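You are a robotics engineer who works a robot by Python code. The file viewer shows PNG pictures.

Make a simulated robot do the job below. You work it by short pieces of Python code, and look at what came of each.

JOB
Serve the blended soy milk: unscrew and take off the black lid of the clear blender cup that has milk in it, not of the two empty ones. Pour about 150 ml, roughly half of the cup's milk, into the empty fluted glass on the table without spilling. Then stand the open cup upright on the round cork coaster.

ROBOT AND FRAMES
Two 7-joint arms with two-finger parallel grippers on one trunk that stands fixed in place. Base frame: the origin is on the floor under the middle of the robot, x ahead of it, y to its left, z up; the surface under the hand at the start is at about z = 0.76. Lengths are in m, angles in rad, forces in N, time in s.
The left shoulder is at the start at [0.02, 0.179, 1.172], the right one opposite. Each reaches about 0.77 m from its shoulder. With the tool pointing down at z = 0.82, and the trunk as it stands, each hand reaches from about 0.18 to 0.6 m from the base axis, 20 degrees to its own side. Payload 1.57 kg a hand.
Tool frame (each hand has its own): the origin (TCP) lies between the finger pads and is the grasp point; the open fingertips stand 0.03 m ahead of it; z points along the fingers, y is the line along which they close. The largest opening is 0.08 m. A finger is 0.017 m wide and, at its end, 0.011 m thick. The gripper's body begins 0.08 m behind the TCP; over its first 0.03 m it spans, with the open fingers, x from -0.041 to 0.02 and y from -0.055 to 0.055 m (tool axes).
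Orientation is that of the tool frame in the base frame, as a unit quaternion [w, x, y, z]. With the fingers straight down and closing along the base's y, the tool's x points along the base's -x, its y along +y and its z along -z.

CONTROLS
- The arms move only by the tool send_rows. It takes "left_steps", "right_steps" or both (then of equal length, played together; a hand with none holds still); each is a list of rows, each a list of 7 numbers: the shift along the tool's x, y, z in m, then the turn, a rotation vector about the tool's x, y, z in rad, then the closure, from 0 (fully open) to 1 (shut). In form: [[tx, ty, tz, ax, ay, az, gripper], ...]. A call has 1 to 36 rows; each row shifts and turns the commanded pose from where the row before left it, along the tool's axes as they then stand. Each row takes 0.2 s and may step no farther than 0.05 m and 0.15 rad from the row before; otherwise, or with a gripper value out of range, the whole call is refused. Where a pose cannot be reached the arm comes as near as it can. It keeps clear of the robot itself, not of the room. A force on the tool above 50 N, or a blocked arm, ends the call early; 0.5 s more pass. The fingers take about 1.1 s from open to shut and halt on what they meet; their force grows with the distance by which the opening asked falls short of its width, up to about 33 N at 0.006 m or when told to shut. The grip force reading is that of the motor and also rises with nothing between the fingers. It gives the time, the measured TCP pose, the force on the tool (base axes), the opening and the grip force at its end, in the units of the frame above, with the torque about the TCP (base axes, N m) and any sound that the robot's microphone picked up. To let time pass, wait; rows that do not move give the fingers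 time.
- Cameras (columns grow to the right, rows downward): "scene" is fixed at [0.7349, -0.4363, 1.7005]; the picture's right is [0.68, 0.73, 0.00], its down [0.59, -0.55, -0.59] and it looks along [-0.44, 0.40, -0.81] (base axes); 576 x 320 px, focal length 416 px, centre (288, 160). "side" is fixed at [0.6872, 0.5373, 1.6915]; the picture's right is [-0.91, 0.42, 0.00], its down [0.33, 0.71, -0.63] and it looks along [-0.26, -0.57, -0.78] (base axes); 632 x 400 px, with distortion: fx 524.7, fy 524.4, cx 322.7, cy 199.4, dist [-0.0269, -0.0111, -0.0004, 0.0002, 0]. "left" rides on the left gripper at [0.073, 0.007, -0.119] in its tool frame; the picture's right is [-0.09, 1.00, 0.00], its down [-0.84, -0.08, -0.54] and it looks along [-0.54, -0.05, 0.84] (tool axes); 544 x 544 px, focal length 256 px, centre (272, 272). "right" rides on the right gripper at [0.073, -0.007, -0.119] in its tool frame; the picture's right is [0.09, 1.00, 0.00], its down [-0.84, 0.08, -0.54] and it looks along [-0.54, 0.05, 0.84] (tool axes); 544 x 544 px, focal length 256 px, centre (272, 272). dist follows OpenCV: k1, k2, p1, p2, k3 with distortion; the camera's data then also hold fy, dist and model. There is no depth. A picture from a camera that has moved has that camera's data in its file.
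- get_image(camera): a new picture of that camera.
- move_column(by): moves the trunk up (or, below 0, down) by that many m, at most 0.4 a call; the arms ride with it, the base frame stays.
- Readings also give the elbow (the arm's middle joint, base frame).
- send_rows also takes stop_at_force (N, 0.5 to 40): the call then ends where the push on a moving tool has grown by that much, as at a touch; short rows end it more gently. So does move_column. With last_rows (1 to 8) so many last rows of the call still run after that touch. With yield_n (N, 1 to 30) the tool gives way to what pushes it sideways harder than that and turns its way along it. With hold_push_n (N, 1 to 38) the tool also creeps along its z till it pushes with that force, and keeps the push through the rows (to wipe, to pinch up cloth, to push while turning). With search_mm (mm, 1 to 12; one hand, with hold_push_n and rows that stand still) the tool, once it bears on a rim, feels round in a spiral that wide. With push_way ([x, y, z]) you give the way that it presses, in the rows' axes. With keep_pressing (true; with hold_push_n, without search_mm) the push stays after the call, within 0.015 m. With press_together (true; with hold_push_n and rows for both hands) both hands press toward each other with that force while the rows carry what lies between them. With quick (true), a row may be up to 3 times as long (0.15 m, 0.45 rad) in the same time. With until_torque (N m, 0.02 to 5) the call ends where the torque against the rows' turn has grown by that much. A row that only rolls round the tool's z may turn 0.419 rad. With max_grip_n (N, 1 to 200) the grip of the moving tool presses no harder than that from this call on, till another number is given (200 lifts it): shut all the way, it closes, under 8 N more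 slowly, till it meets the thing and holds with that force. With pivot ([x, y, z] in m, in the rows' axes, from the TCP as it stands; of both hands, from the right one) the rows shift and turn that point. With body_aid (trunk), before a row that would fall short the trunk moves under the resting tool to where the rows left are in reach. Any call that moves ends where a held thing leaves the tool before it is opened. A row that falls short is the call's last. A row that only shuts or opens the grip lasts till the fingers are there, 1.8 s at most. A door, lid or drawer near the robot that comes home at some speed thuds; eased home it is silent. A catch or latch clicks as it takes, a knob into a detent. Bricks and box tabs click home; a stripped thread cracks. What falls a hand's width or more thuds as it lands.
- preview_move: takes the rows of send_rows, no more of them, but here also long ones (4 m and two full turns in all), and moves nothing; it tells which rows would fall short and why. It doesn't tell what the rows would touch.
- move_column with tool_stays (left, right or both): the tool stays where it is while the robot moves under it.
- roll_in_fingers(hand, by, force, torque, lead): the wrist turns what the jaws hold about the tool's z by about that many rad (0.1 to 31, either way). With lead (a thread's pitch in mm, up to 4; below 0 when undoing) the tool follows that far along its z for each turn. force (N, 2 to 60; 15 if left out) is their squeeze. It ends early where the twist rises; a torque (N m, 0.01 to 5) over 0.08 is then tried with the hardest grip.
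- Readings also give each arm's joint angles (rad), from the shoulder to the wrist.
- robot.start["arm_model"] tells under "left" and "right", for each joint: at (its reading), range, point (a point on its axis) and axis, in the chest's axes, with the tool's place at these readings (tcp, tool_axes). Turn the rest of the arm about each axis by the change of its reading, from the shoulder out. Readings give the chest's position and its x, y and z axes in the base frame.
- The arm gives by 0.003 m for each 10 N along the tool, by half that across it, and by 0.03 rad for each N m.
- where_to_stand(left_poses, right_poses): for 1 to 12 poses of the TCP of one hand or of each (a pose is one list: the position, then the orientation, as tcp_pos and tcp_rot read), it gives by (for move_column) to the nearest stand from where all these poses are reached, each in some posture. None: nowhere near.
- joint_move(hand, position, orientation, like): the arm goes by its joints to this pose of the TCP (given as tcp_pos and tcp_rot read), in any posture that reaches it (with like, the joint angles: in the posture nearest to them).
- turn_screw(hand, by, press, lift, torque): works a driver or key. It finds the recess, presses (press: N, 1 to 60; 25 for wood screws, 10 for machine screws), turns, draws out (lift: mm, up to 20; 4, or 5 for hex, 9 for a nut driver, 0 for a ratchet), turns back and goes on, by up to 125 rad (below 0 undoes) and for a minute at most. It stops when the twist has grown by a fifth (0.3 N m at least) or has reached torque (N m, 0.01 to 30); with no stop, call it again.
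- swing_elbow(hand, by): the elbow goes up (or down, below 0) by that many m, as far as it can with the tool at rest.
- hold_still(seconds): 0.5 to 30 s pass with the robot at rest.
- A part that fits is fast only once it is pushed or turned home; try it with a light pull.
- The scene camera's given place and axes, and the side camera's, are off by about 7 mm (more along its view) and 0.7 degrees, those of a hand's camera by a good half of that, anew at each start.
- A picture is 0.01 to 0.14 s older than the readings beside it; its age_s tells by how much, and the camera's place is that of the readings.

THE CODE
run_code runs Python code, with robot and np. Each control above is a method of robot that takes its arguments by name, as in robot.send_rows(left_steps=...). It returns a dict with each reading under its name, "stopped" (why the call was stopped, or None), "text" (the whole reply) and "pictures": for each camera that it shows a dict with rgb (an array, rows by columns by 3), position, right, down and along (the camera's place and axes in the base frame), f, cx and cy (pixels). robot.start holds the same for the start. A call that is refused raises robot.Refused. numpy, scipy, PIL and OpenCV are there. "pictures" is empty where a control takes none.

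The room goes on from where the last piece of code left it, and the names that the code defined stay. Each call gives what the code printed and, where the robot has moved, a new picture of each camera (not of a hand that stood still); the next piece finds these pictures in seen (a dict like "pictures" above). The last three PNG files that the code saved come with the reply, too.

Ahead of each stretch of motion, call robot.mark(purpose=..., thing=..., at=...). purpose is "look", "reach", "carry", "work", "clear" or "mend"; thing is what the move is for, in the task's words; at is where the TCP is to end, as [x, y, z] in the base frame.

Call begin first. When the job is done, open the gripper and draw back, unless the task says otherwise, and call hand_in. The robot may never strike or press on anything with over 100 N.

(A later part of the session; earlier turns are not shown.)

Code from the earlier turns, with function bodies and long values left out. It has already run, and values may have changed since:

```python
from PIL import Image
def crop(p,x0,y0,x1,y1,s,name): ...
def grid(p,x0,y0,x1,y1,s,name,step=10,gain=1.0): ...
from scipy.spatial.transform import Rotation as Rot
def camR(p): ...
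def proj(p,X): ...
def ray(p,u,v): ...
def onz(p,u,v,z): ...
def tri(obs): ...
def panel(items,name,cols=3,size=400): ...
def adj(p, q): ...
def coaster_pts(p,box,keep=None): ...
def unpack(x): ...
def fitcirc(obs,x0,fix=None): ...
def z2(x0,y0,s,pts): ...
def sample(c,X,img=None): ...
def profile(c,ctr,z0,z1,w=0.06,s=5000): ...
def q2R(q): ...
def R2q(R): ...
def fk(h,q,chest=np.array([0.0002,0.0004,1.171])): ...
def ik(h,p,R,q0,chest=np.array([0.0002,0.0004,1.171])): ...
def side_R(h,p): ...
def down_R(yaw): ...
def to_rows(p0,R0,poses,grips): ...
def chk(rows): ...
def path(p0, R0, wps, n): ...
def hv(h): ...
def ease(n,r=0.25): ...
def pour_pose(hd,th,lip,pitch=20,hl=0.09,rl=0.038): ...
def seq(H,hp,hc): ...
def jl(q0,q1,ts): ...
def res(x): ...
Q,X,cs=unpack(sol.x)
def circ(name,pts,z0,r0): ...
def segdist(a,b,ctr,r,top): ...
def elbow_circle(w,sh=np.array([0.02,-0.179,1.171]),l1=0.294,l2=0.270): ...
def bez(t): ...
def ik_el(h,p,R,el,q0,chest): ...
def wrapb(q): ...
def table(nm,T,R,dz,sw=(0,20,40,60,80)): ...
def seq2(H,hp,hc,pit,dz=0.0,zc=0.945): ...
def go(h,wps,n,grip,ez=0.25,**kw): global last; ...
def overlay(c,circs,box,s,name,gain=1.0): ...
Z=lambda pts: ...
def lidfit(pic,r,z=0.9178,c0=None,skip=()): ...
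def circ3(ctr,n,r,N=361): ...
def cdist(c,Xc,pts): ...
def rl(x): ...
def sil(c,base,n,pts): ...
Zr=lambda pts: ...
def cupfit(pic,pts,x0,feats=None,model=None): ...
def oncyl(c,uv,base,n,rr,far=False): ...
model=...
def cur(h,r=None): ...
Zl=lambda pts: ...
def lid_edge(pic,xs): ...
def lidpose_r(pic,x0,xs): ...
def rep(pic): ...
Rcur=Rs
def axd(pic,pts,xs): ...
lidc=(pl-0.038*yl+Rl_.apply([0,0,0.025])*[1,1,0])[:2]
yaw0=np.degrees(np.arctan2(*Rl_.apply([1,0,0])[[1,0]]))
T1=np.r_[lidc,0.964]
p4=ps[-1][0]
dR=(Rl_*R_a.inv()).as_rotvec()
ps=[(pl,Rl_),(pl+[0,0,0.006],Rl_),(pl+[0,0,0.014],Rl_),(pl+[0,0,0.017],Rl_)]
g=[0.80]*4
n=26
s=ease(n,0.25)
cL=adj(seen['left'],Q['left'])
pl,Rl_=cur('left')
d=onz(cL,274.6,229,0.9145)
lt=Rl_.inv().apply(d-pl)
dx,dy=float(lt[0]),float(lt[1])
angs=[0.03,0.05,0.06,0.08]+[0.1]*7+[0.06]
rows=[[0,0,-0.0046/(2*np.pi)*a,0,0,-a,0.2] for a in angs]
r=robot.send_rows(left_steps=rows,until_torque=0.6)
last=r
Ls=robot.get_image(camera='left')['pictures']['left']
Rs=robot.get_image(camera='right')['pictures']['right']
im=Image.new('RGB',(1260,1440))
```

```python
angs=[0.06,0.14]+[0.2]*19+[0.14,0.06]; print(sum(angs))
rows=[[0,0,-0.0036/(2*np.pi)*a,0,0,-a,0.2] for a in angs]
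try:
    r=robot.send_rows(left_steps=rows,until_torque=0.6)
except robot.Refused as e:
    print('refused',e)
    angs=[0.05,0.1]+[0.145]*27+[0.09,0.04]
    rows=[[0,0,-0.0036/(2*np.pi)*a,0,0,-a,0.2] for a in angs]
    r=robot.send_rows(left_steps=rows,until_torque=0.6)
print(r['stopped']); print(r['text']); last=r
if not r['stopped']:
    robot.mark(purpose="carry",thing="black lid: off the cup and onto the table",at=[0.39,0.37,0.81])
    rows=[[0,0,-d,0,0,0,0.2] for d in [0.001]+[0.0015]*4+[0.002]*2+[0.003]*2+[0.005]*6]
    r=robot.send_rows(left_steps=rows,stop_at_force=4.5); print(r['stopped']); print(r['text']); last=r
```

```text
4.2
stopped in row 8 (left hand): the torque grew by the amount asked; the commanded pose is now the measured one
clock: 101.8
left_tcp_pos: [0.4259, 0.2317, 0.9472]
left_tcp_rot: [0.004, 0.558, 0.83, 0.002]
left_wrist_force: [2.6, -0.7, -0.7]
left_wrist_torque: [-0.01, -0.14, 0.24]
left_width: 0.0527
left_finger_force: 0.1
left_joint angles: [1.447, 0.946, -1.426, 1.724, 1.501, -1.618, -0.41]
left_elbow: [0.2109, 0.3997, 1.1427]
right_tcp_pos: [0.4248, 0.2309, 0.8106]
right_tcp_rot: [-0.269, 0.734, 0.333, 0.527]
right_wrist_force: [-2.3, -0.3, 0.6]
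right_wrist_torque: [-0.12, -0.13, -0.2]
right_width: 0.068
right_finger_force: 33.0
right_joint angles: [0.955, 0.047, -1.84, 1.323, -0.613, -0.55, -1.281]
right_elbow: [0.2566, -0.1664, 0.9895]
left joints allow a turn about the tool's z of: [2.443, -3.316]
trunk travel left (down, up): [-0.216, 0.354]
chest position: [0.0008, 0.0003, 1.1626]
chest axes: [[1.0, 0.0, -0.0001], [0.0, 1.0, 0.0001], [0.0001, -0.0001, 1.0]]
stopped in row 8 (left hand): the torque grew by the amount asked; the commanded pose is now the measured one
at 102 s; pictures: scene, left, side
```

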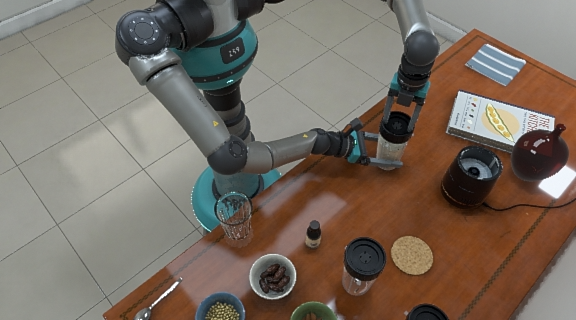

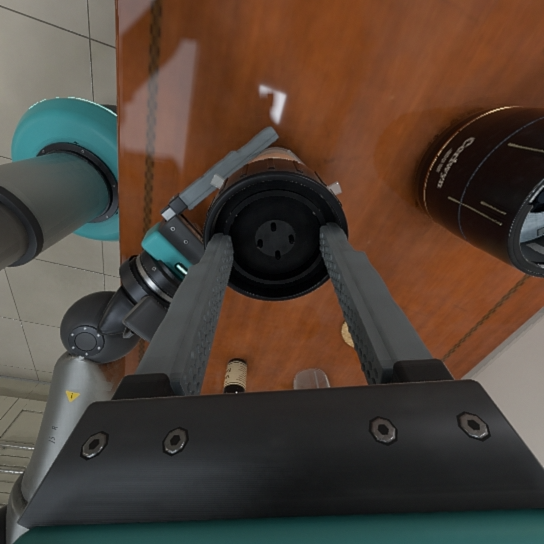

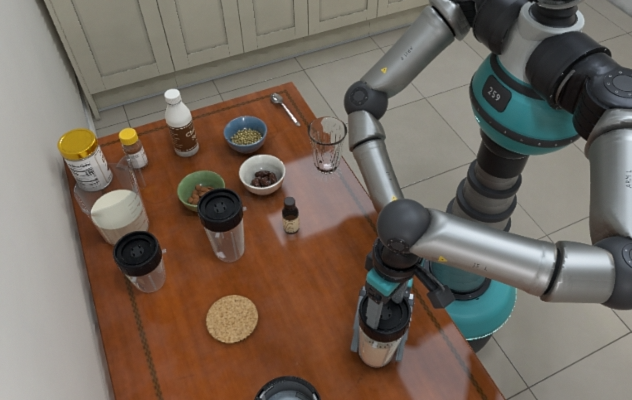

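```python
Rs=robot.get_image(camera='right')['pictures']['right']; R6=Rs
rep(Rs)
x,fu,_=lidpose_r(Rcur,[0.429,0.231,0.89,0.001,0.001],range(126,436,4)); c=adj(Rcur,Q['right']); n=np.array([x[3],x[4],1]); n/=np.linalg.norm(n)
for uv in ((322,137),(350,131),(372,125),(393,115)):
    p=oncyl(c,uv,x[:3],n,0.039); print('ridge',uv,'h',round(p@n*1e3,1),'az',round(np.degrees(np.arctan2(p[1],p[0]))%360))
# unwrap the near side of the neck, in the cup's frame, for several pictures
def unwrap(pic,xs,rr=0.039,gain=1.5):
    x,fu,_=lidpose_r(pic,[0.429,0.231,0.89,0.001,0.001],xs); c=adj(pic,Q['right']); n=np.array([x[3],x[4],1]); n/=np.linalg.norm(n)
    e1=np.cross([0,1,0],n); e1/=np.linalg.norm(e1); e2=np.cross(n,e1)
    az=np.radians(np.arange(160,300,0.11)); hs=np.arange(0.004,-0.016,-0.000075)
    A,Hh=np.meshgrid(az,hs); Xs=x[:3]+rr*(np.cos(A).reshape(-1,1)*e1+np.sin(A).reshape(-1,1)*e2)+Hh.reshape(-1,1)*n
    im=sample(c,Xs).reshape(len(hs),len(az),3); return 255*(im.clip(0,255)/255)**(1/gain)
Image.fromarray(np.concatenate([unwrap(Rcur,range(126,436,4)),unwrap(R6,range(130,430,4))],0).astype(np.uint8)).save('b.png')
grid(Rs,100,60,460,200,4,'a.png',gain=1.4,step=20)
```

```text
lid [0.4273 0.2364 0.8909] [ 1.8282 -0.2951] med res 0.15 cam frame [ 0.0033 -0.0616  0.0744] [ 0.0738 -0.6419 -0.7632]
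ridge (322, 137) h -4.0 az 244
ridge (350, 131) h -3.5 az 254
ridge (372, 125) h -3.3 az 263
ridge (393, 115) h -2.7 az 273
at 104 s; pictures: b.png, a.png
```

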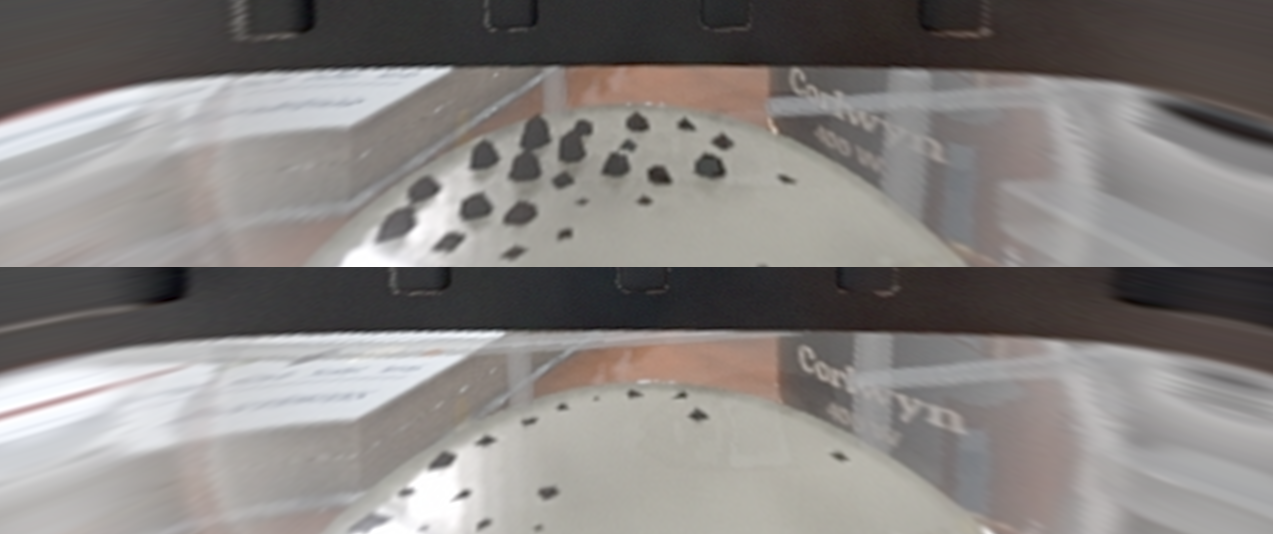

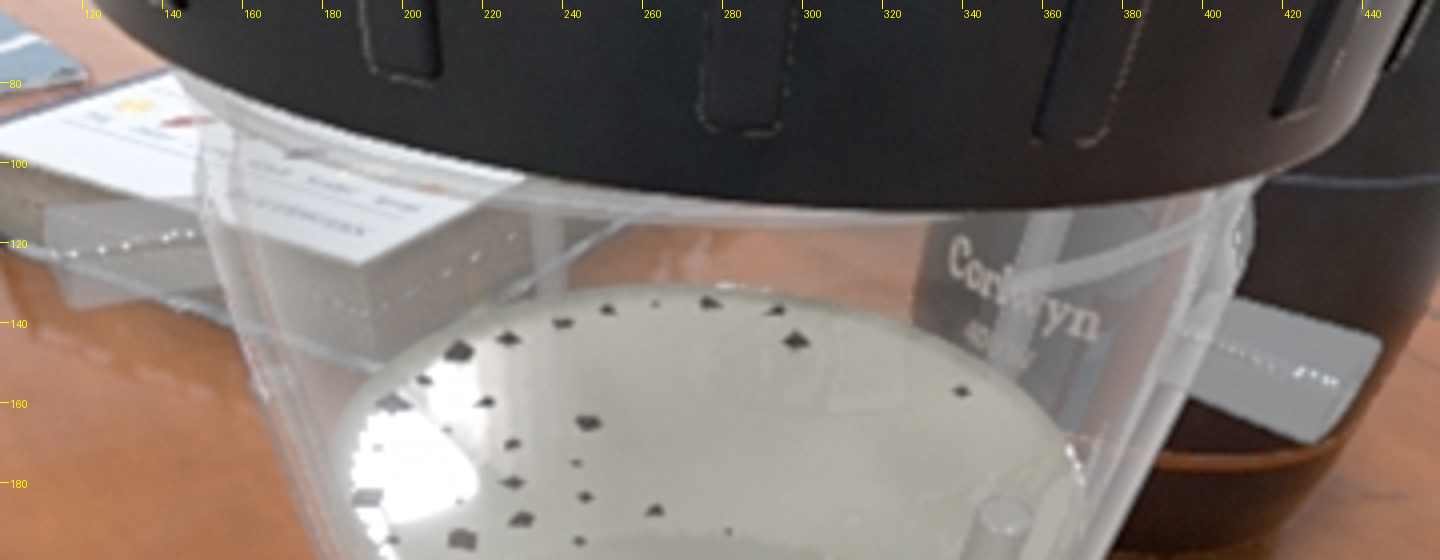

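```python
grid(R6,130,65,310,155,8,'a.png',gain=1.2,step=10)
grid(R6,290,85,450,185,8,'b.png',gain=1.6,step=10)
grid(R6,80,0,500,360,3,'c.png',gain=1.4,step=20)
```

```text
at 104 s; pictures: a.png, b.png, c.png
```

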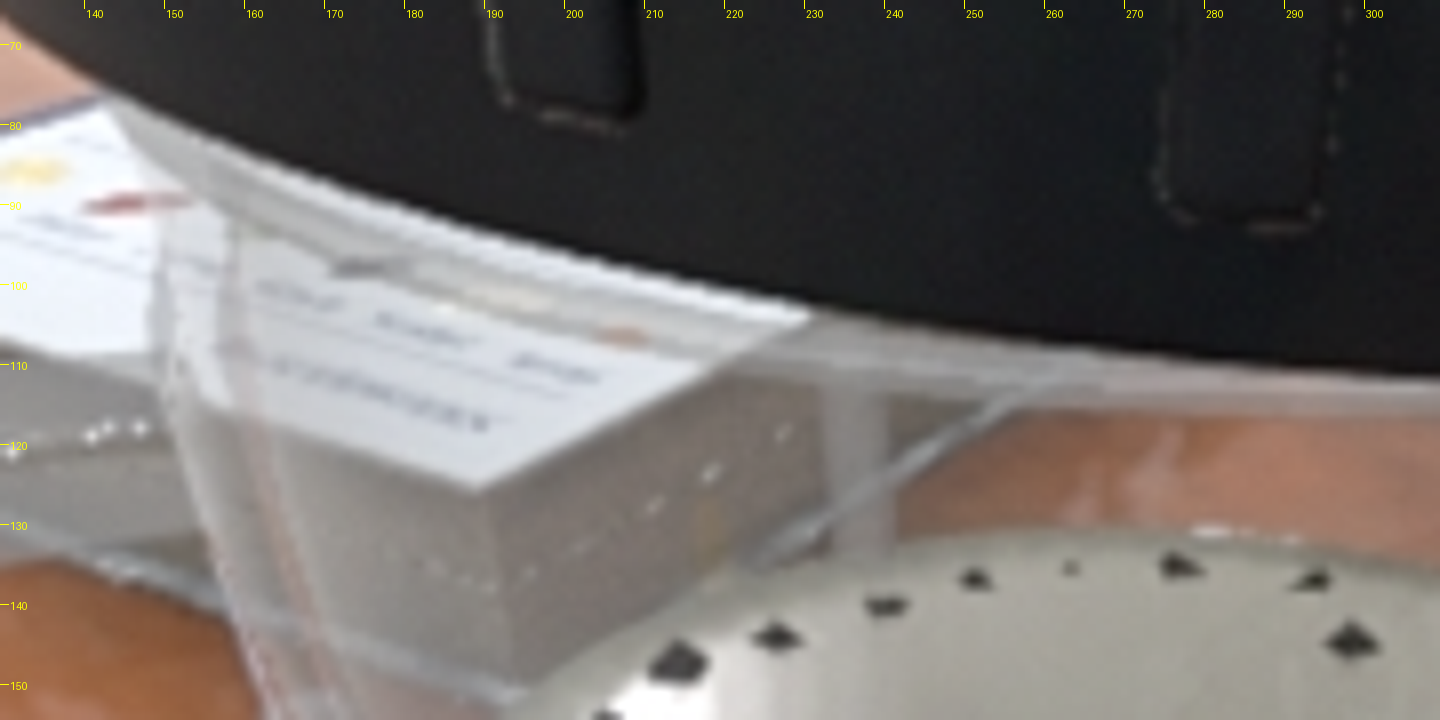

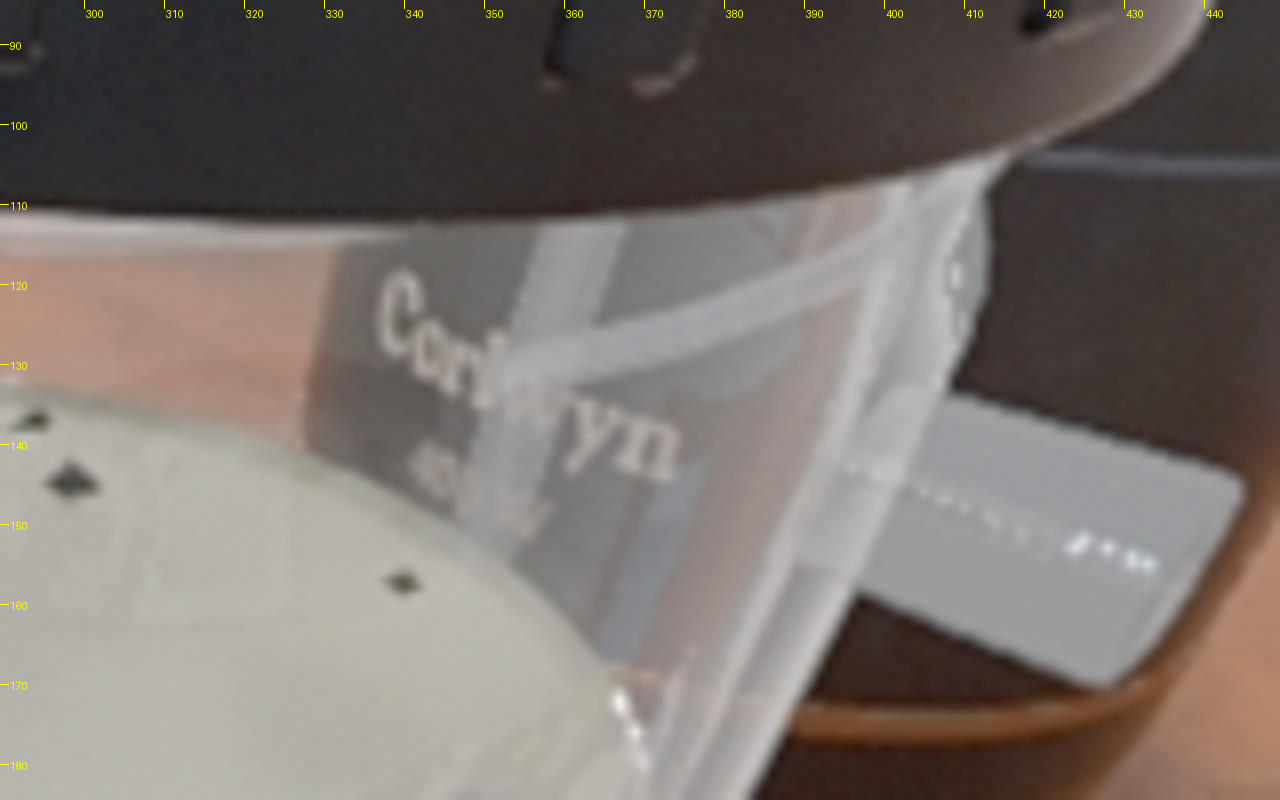

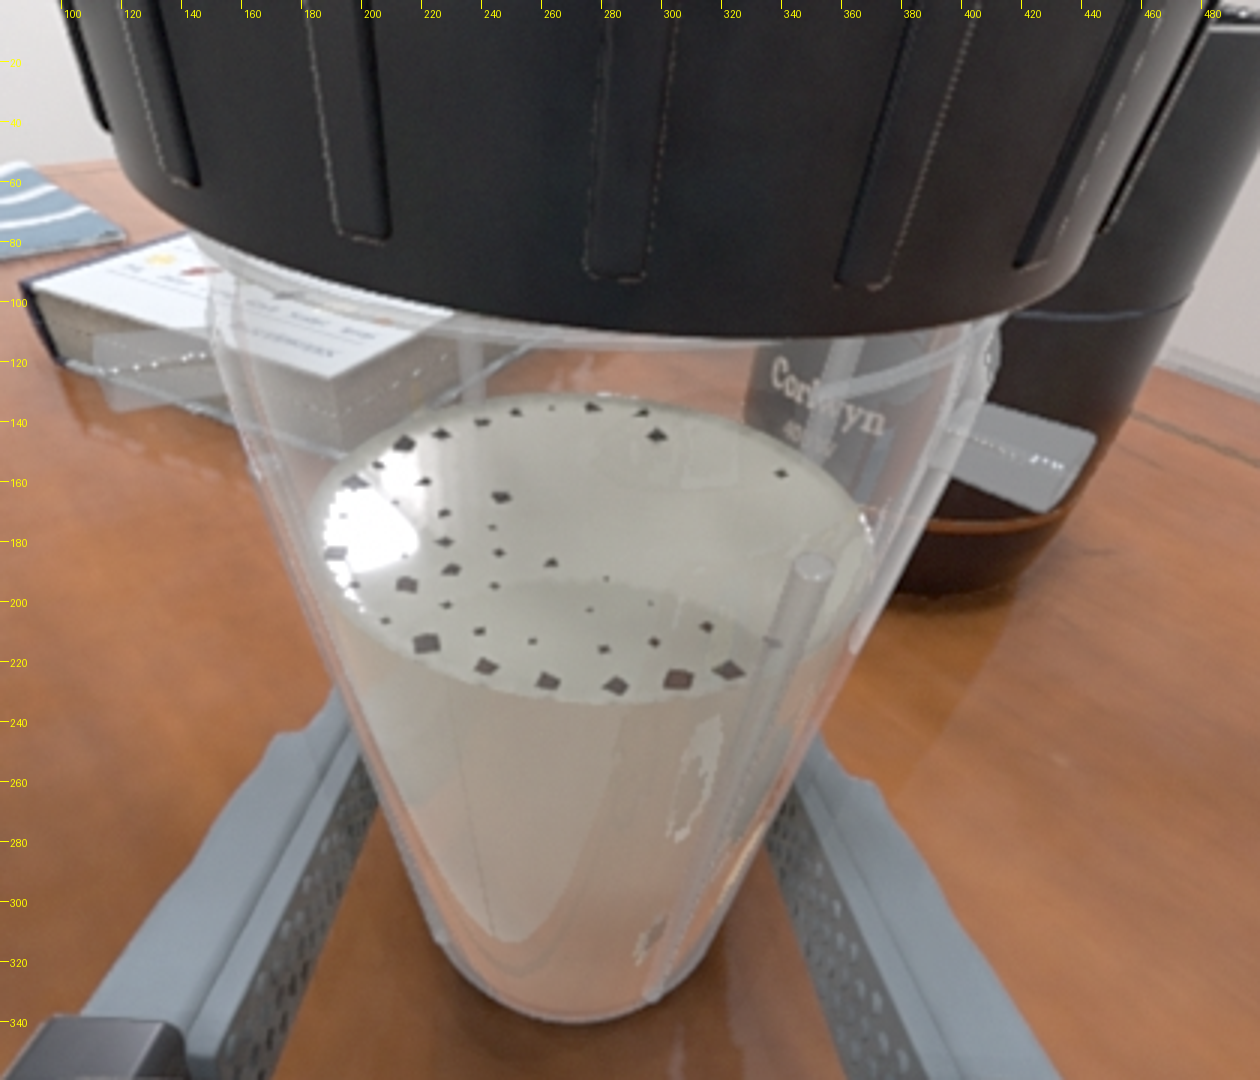

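```python
prof_r=np.array([0.0313,0.0326,0.0345,0.0354,0.0364,0.0372,0.0381,0.0389,0.0393,0.0388])
pts6=Zr([(215,345),(240,440),(290,580),(335,690),(392,845),(432,945),(490,1003),(575,1024),(660,998),(712,945),(772,835),(840,690),(900,570),(945,460)])
x6,f6,c6=cupfit(R6,pts6,[0.43,0.233,0.763,0.001,0.001,0.2],Zr([(815,565),(652,995)]),model[:2]); print(x6,np.degrees(x6[3:]),f6)
n6=Rot.from_rotvec(x6[3:]).apply([0,0,1]); print(n6, camR(c6)@n6)
up=z2(130,65,8,[(160,180),(240,228),(320,266),(480,323),(640,360),(800,385),(960,401),(1120,412),(1280,415)])+z2(290,85,8,[(100,255),(250,252),(350,241)])
lo=z2(290,85,8,[(510,395),(640,365),(740,332),(840,295)])
e1=np.cross([0,1,0],n6); e1/=np.linalg.norm(e1); e2=np.cross(n6,e1)
for rr in (0.0385,0.0392,0.040):
    for nm,pts in (('upper',up),('lower',lo)):
        o=[]
        for uv in pts:
            p=oncyl(c6,uv,x6[:3],n6,rr); o.append((np.degrees(np.arctan2(p@e2,p@e1))%360,p@n6*1e3))
        o=np.array(o); print(rr,nm,o[:,0].round(0),o[:,1].round(1),'lead',round(np.polyfit(o[:,0],o[:,1],1)[0]*360,1))
xl6,_,_=lidpose_r(R6,[0.429,0.231,0.89,0.001,0.001],range(124,436,4)); print('lid h',(xl6[:3]-x6[:3])@n6,np.degrees(xl6[3:]),'cup tilt',np.degrees(n6[:2]))
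```

```text
[ 0.4292  0.2367  0.7603  0.0074 -0.0272  0.3229] [ 0.422  -1.5603 18.5009] [-1.   0.5  0.5 -0.5  0.3  1.7 -0.7 -1.5 -1.   1.5  1.7 -0.1 -0.  -1.4 -0.3 -0.4  0.7  0.5]
[-0.0256 -0.0116  0.9996] [ 0.0323 -0.612  -0.7902]
0.0385 upper [178. 186. 192. 201. 209. 215. 222. 227. 233. 237. 242. 246.] [130.  130.2 130.2 130.3 130.4 130.5 130.7 130.8 130.9 130.9 130.9 131.1] lead 5.6
0.0385 lower [255. 261. 267. 274.] [126.8 126.9 127.  126.9] lead 2.3
0.0392 upper [182. 189. 194. 202. 210. 216. 222. 227. 233. 237. 242. 246.] [130.7 130.7 130.7 130.6 130.7 130.8 131.  131.1 131.2 131.2 131.2 131.4] lead 4.0
0.0392 lower [254. 260. 266. 272.] [127.2 127.3 127.5 127.5] lead 6.4
0.04 upper [185. 191. 196. 204. 210. 216. 222. 228. 233. 236. 242. 245.] [131.4 131.2 131.1 131.  131.1 131.2 131.3 131.4 131.5 131.5 131.5 131.7] lead 2.5
0.04 lower [253. 259. 264. 270.] [127.6 127.8 128.  128.1] lead 10.9
lid h 0.13170022968926112 [ 1.5349 -1.095 ] cup tilt [-1.4656 -0.6643]
at 104 s; pictures: none, as the robot has not moved
```

```python
robot.mark(purpose="mend",thing="black lid cocked on its thread: set it level",at=[0.426,0.2317,0.947])
pl,Rl_=cur('left')
piv=np.array([pl[0]+0.001,pl[1]-0.001,0.895])
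def tiltR(dx,dy): return np.radians([-dy,dx,0])   # turns the up axis by (dx,dy) degrees
ps=[]
for t in ease(5,0.4):
    Rt=Rot.from_rotvec(tiltR(-1.9,0.7)*t)*Rot.from_rotvec([0,0,-0.15*t])
    ps.append((piv+Rt.apply(pl-piv)+np.array([0.002,-0.0005,0])*t,Rt*Rl_))
rows=to_rows(pl,Rl_,ps,[0.2]*5)+[[0,0,0.00001,0,0,0,0.2]]*2
r=robot.send_rows(left_steps=rows); print(r['stopped']); print(r['text']); last=r
R7=robot.get_image(camera='right')['pictures']['right']; rep(R7)
grid(R7,80,0,500,360,3,'c.png',gain=1.4,step=20)
```

```text
None
clock: 105.6
left_tcp_pos: [0.4249, 0.2321, 0.9472]
left_tcp_rot: [0.014, 0.613, 0.79, 0.008]
left_wrist_force: [-1.1, 1.0, 0.7]
left_mean force: [-0.97, -0.38, 1.33]
left_wrist_torque: [0.13, 0.31, 0.54]
left_width: 0.0527
left_finger_force: 0.0
left_joint angles: [1.442, 0.967, -1.417, 1.754, 1.491, -1.602, -0.539]
left_elbow: [0.2096, 0.4045, 1.1424]
right_tcp_pos: [0.4253, 0.2307, 0.8104]
right_tcp_rot: [-0.267, 0.736, 0.331, 0.527]
right_wrist_force: [0.1, -2.4, 0.0]
right_mean force: [0.3, -1.84, -0.08]
right_wrist_torque: [-0.17, -0.1, -0.57]
right_width: 0.0674
right_finger_force: 30.6
right_joint angles: [0.955, 0.044, -1.84, 1.325, -0.606, -0.562, -1.286]
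right_elbow: [0.2523, -0.1647, 0.9877]
left joints allow a turn about the tool's z of: [2.443, -3.491]
trunk travel left (down, up): [-0.216, 0.354]
chest position: [0.0008, 0.0004, 1.1625]
chest axes: [[1.0, 0.0, -0.0001], [0.0, 1.0, 0.0], [0.0001, 0.0, 1.0]]
lid [0.426  0.2357 0.8929] [ 0.2494 -1.2991] med res 0.17 cam frame [ 0.0016 -0.0617  0.0721] [ 0.0617 -0.6189 -0.783 ]
at 106 s; pictures: scene, left, side, c.png
```

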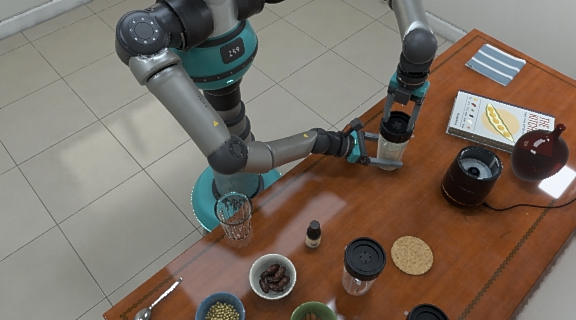

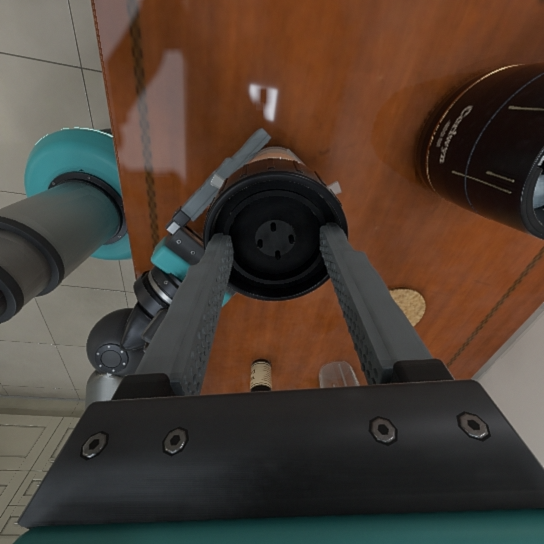

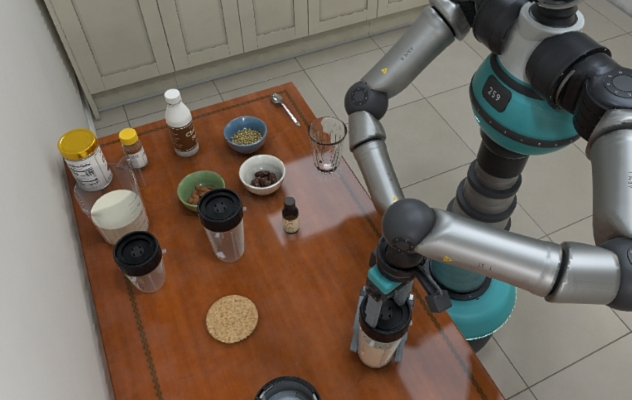

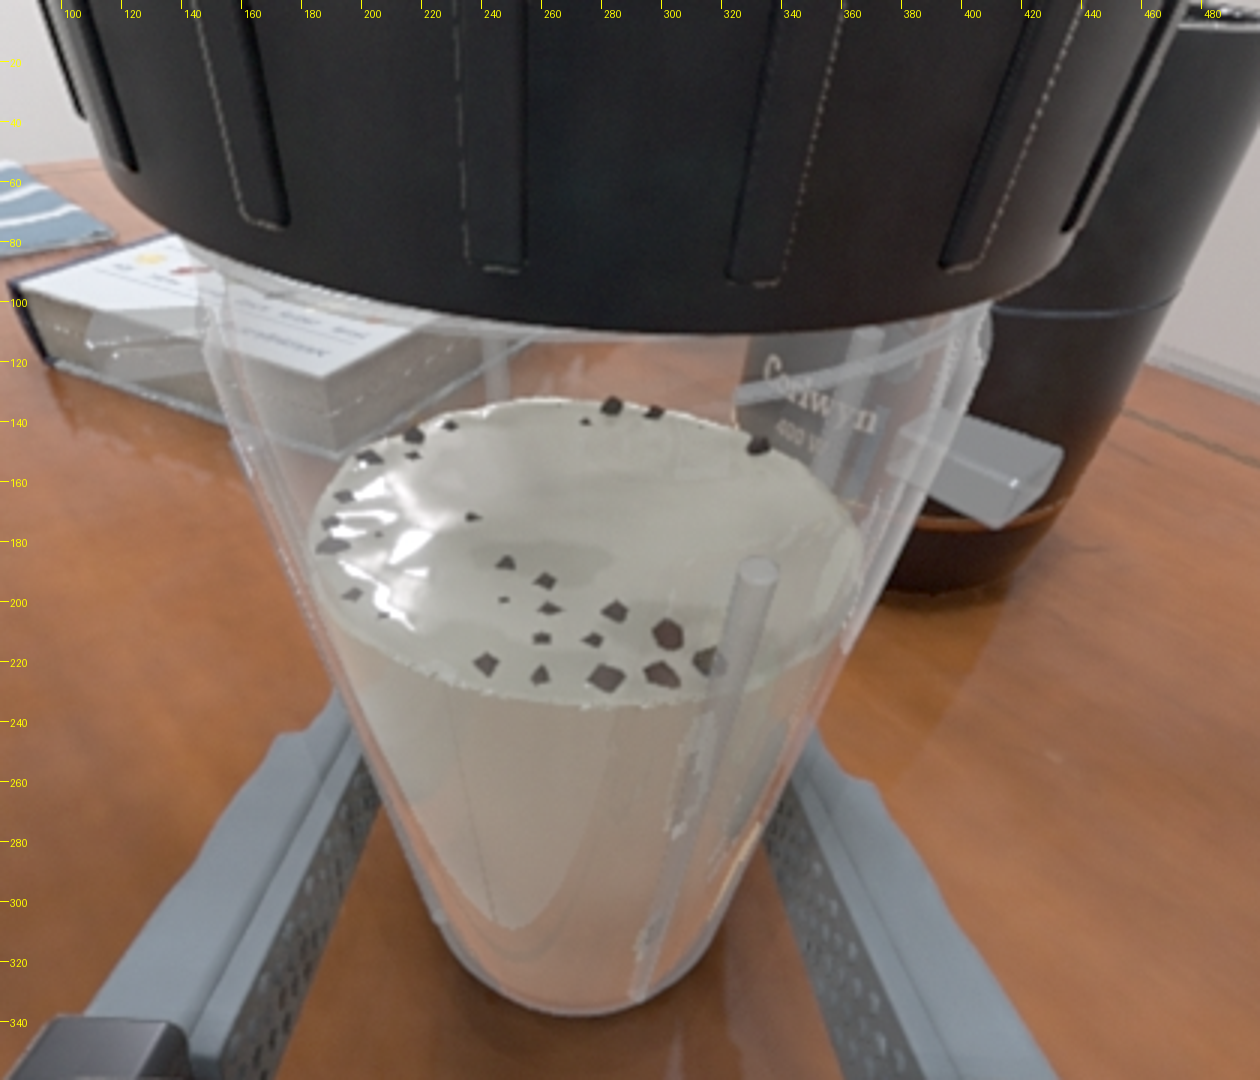

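```python
pl,Rl_=cur('left')
low=hv(330); piv=np.array([0.425,0.233,0.895])+0.039*low
ps=[]
for t in ease(6,0.4):
    Rt=Rot.from_rotvec(tiltR(*(-1.0*low[:2]))*t); Rz=Rot.from_rotvec([0,0,0.035*t])
    ps.append((piv+Rt.apply(pl-piv)+np.array([0.0,0.0,-0.0017])*t,Rt*Rz*Rl_))
rows=to_rows(pl,Rl_,ps,[0.2]*6)+[[0,0,0.00001,0,0,0,0.2]]*2
r=robot.send_rows(left_steps=rows); print(r['stopped']); print(r['text']); last=r
R7=robot.get_image(camera='right')['pictures']['right']; rep(R7)
grid(R7,80,0,500,360,3,'c.png',gain=1.4,step=20)
```

```text
None
clock: 109.7
left_tcp_pos: [0.4246, 0.2323, 0.9471]
left_tcp_rot: [0.019, 0.606, 0.795, 0.006]
left_wrist_force: [-2.6, 1.9, 7.5]
left_mean force: [-2.76, 1.63, 7.26]
left_wrist_torque: [0.29, 0.46, 0.0]
left_width: 0.0527
left_finger_force: 0.0
left_joint angles: [1.436, 0.974, -1.414, 1.761, 1.489, -1.593, -0.525]
left_elbow: [0.2044, 0.4033, 1.144]
right_tcp_pos: [0.4252, 0.2311, 0.8103]
right_tcp_rot: [-0.273, 0.733, 0.336, 0.526]
right_wrist_force: [3.0, -2.3, 0.9]
right_mean force: [3.3, -1.79, 0.48]
right_wrist_torque: [-0.04, -0.06, 0.03]
right_width: 0.0673
right_finger_force: 30.3
right_joint angles: [0.953, 0.049, -1.834, 1.318, -0.625, -0.534, -1.272]
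right_elbow: [0.2525, -0.1652, 0.9892]
left joints allow a turn about the tool's z of: [2.443, -3.491]
trunk travel left (down, up): [-0.216, 0.354]
chest position: [0.0007, 0.0004, 1.1626]
chest axes: [[1.0, 0.0, 0.0], [0.0, 1.0, 0.0], [0.0, 0.0, 1.0]]
lid [0.4264 0.2353 0.8916] [-0.0807 -0.9301] med res 0.12 cam frame [ 0.0017 -0.0617  0.0726] [ 0.053  -0.6223 -0.781 ]
at 110 s; pictures: scene, side, c.png
```

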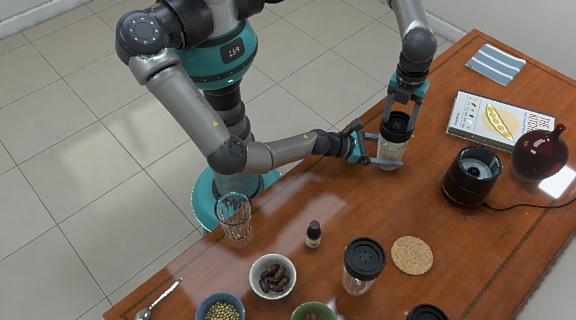

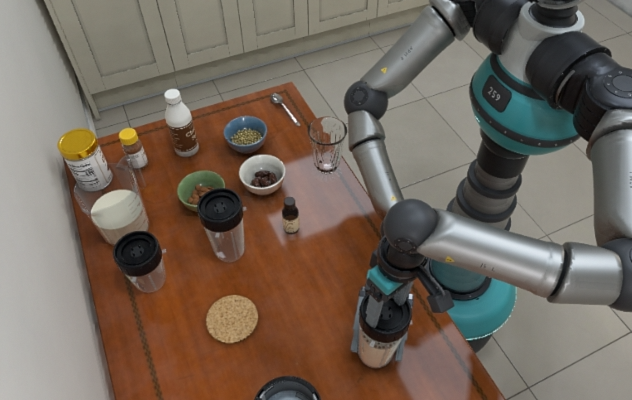

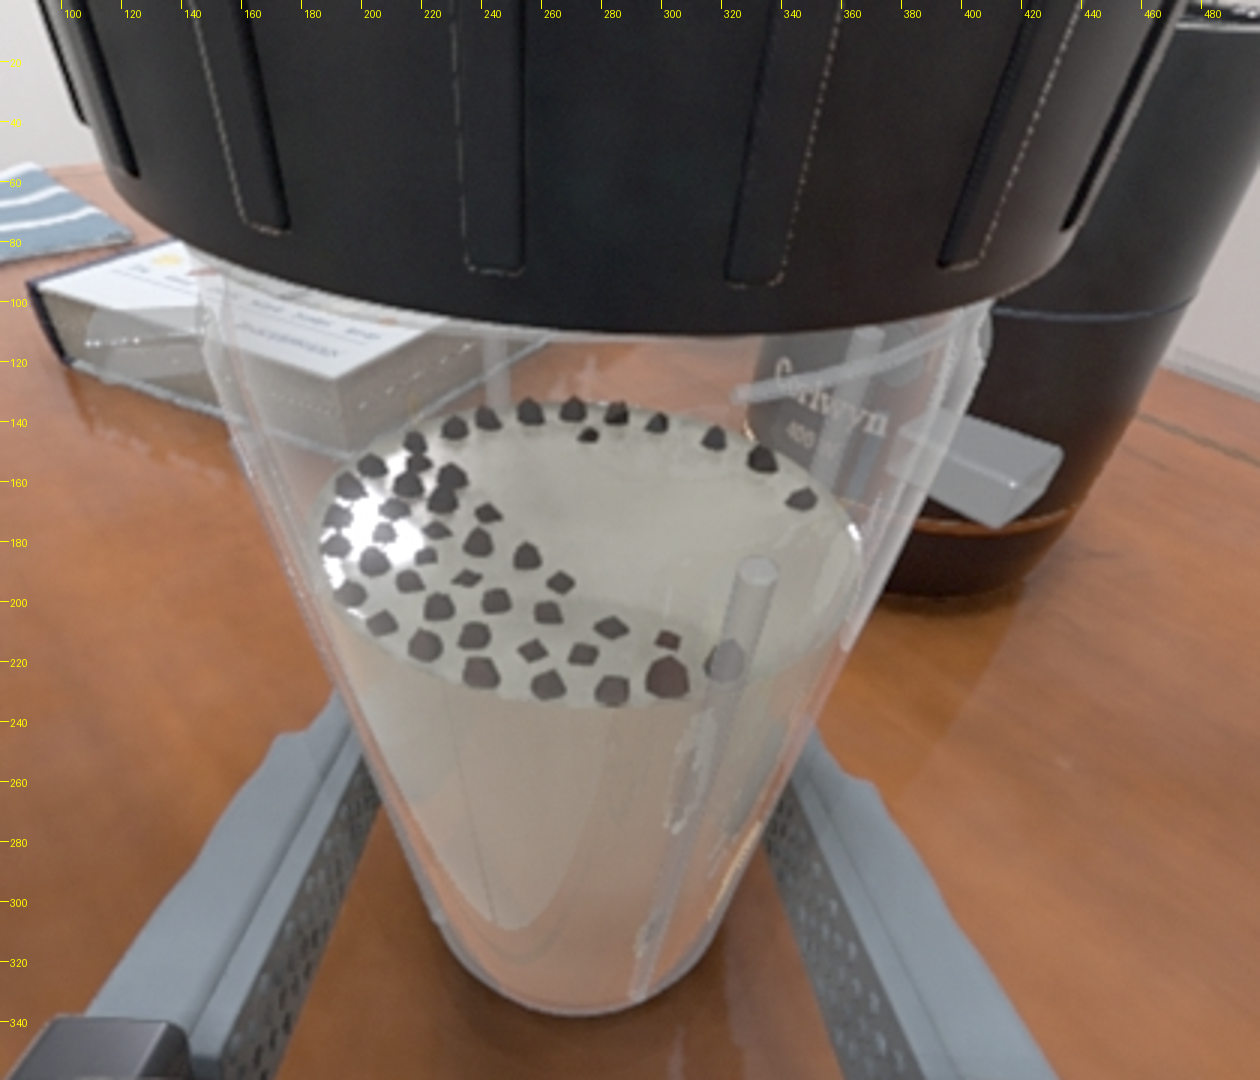

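```python
pl,Rl_=cur('left')
ps=[(pl+np.array([-0.0012,0.0006,0.0045])*t,Rl_) for t in ease(7,0.3)]
rows=to_rows(pl,Rl_,ps,[0.2]*7)+[[0,0,0.0002,0,0,0,0.2],[0,0,-0.0002,0,0,0,0.2]]
r=robot.send_rows(left_steps=rows); print(r['stopped']); print(r['text']); last=r
R7=robot.get_image(camera='right')['pictures']['right']; rep(R7); L7=robot.get_image(camera='left')['pictures']['left']
grid(R7,80,0,500,360,3,'c.png',gain=1.4,step=20)
grid(L7,160,130,400,340,4,'a.png',gain=1.8)
```

```text
None
clock: 113.9
left_tcp_pos: [0.4242, 0.2335, 0.9475]
left_tcp_rot: [0.025, 0.606, 0.795, 0.006]
left_wrist_force: [-0.4, 1.0, -1.4]
left_wrist_torque: [0.06, 0.02, -0.01]
left_width: 0.0527
left_finger_force: 0.2
left_joint angles: [1.433, 0.984, -1.408, 1.775, 1.487, -1.583, -0.52]
left_elbow: [0.203, 0.4057, 1.1429]
right_tcp_pos: [0.4248, 0.2314, 0.8108]
right_tcp_rot: [-0.276, 0.733, 0.333, 0.524]
right_wrist_force: [1.0, -0.9, -0.3]
right_wrist_torque: [0.13, 0.09, 0.01]
right_width: 0.0673
right_finger_force: 30.3
right_joint angles: [0.951, 0.051, -1.831, 1.321, -0.627, -0.534, -1.269]
right_elbow: [0.2537, -0.166, 0.99]
left joints allow a turn about the tool's z of: [2.443, -3.491]
trunk travel left (down, up): [-0.216, 0.354]
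chest position: [0.001, 0.0006, 1.1625]
chest axes: [[1.0, 0.0, -0.0003], [0.0, 1.0, -0.0002], [0.0003, 0.0002, 1.0]]
lid [0.4245 0.2333 0.8966] [-2.0966 -2.3285] med res 0.09 cam frame [ 0.0023 -0.0614  0.0679] [ 0.031  -0.5894 -0.8073]
at 116 s; pictures: scene, side, c.png, a.png
```

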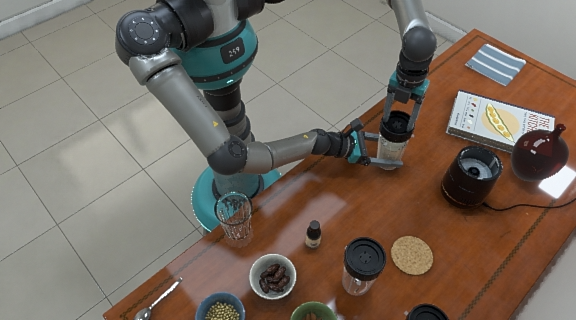

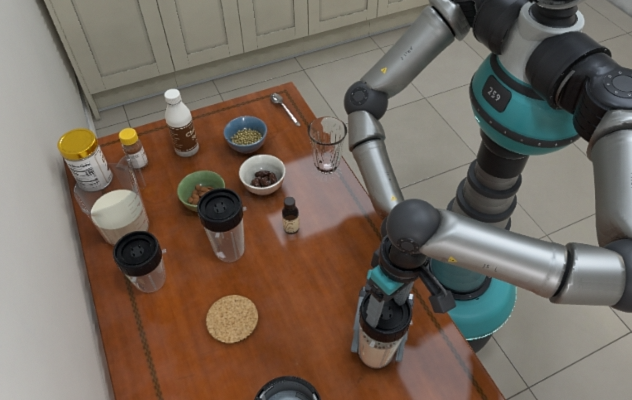

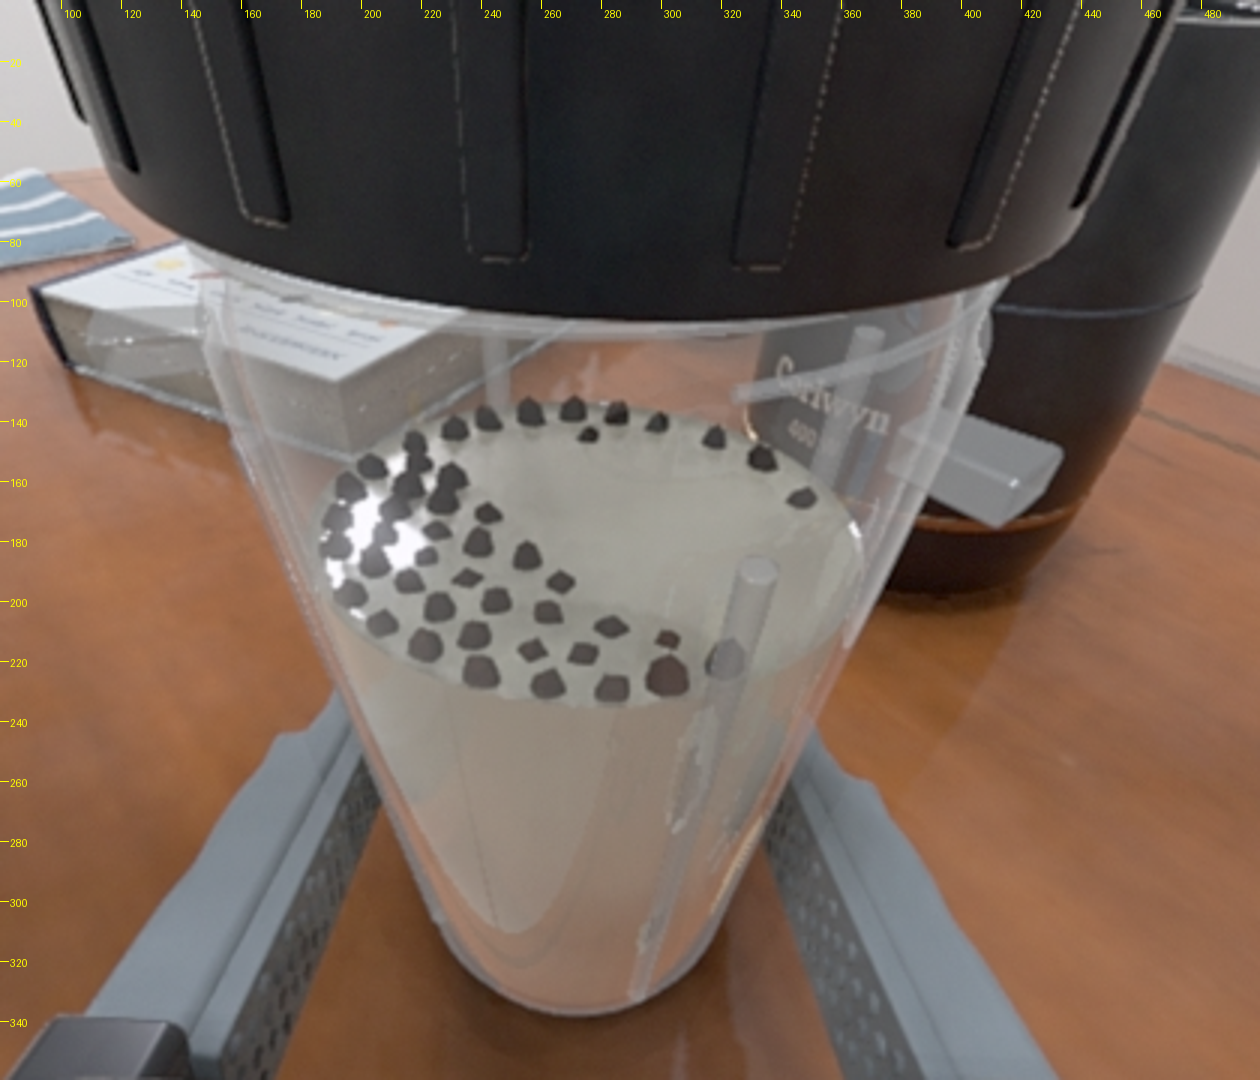

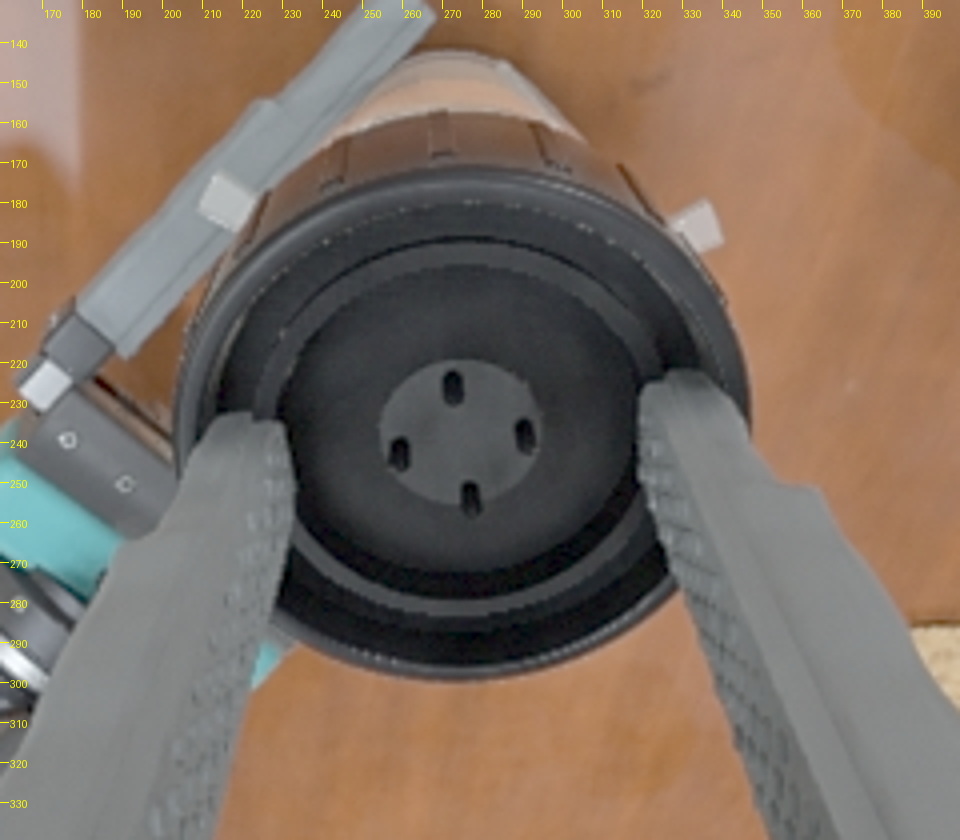

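```python
robot.mark(purpose="carry",thing="black lid: off the cup and onto the table",at=[0.39,0.37,0.81])
pl,Rl_=cur('left'); ax=np.array([-0.026,-0.004,1.0]); ax/=np.linalg.norm(ax); at=Rl_.inv().apply(ax)
rows=[[*(float(v) for v in at*d),0,0,0,0.2] for d in [0.001]*7+[0.0015]*2+[0.002]*2+[0.003]*2+[0.005]*5]
r=robot.send_rows(left_steps=rows,stop_at_force=5); print(r['stopped']); print(r['text']); last=r
R7=robot.get_image(camera='right')['pictures']['right']
grid(R7,80,0,500,360,3,'c.png',gain=1.4,step=20)
```

```text
None
clock: 120.3
left_tcp_pos: [0.4221, 0.2333, 0.9941]
left_tcp_rot: [0.028, 0.606, 0.795, 0.005]
left_wrist_force: [-0.8, 0.0, -2.3]
left_wrist_torque: [-0.02, -0.01, -0.01]
left_width: 0.0527
left_finger_force: 0.0
left_joint angles: [1.51, 0.983, -1.356, 1.775, 1.552, -1.688, -0.517]
left_elbow: [0.206, 0.4074, 1.1608]
right_tcp_pos: [0.4245, 0.2317, 0.8103]
right_tcp_rot: [-0.274, 0.733, 0.335, 0.525]
right_wrist_force: [0.0, -0.3, -0.2]
right_wrist_torque: [-0.03, 0.01, 0.01]
right_width: 0.0673
right_finger_force: 30.7
right_joint angles: [0.953, 0.047, -1.836, 1.319, -0.621, -0.536, -1.272]
right_elbow: [0.2547, -0.1682, 0.9883]
left joints allow a turn about the tool's z of: [2.443, -3.491]
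trunk travel left (down, up): [-0.216, 0.354]
chest position: [0.001, 0.0006, 1.1625]
chest axes: [[1.0, 0.0, -0.0003], [0.0, 1.0, -0.0002], [0.0003, 0.0002, 1.0]]
at 121 s; pictures: scene, left, side, c.png
```

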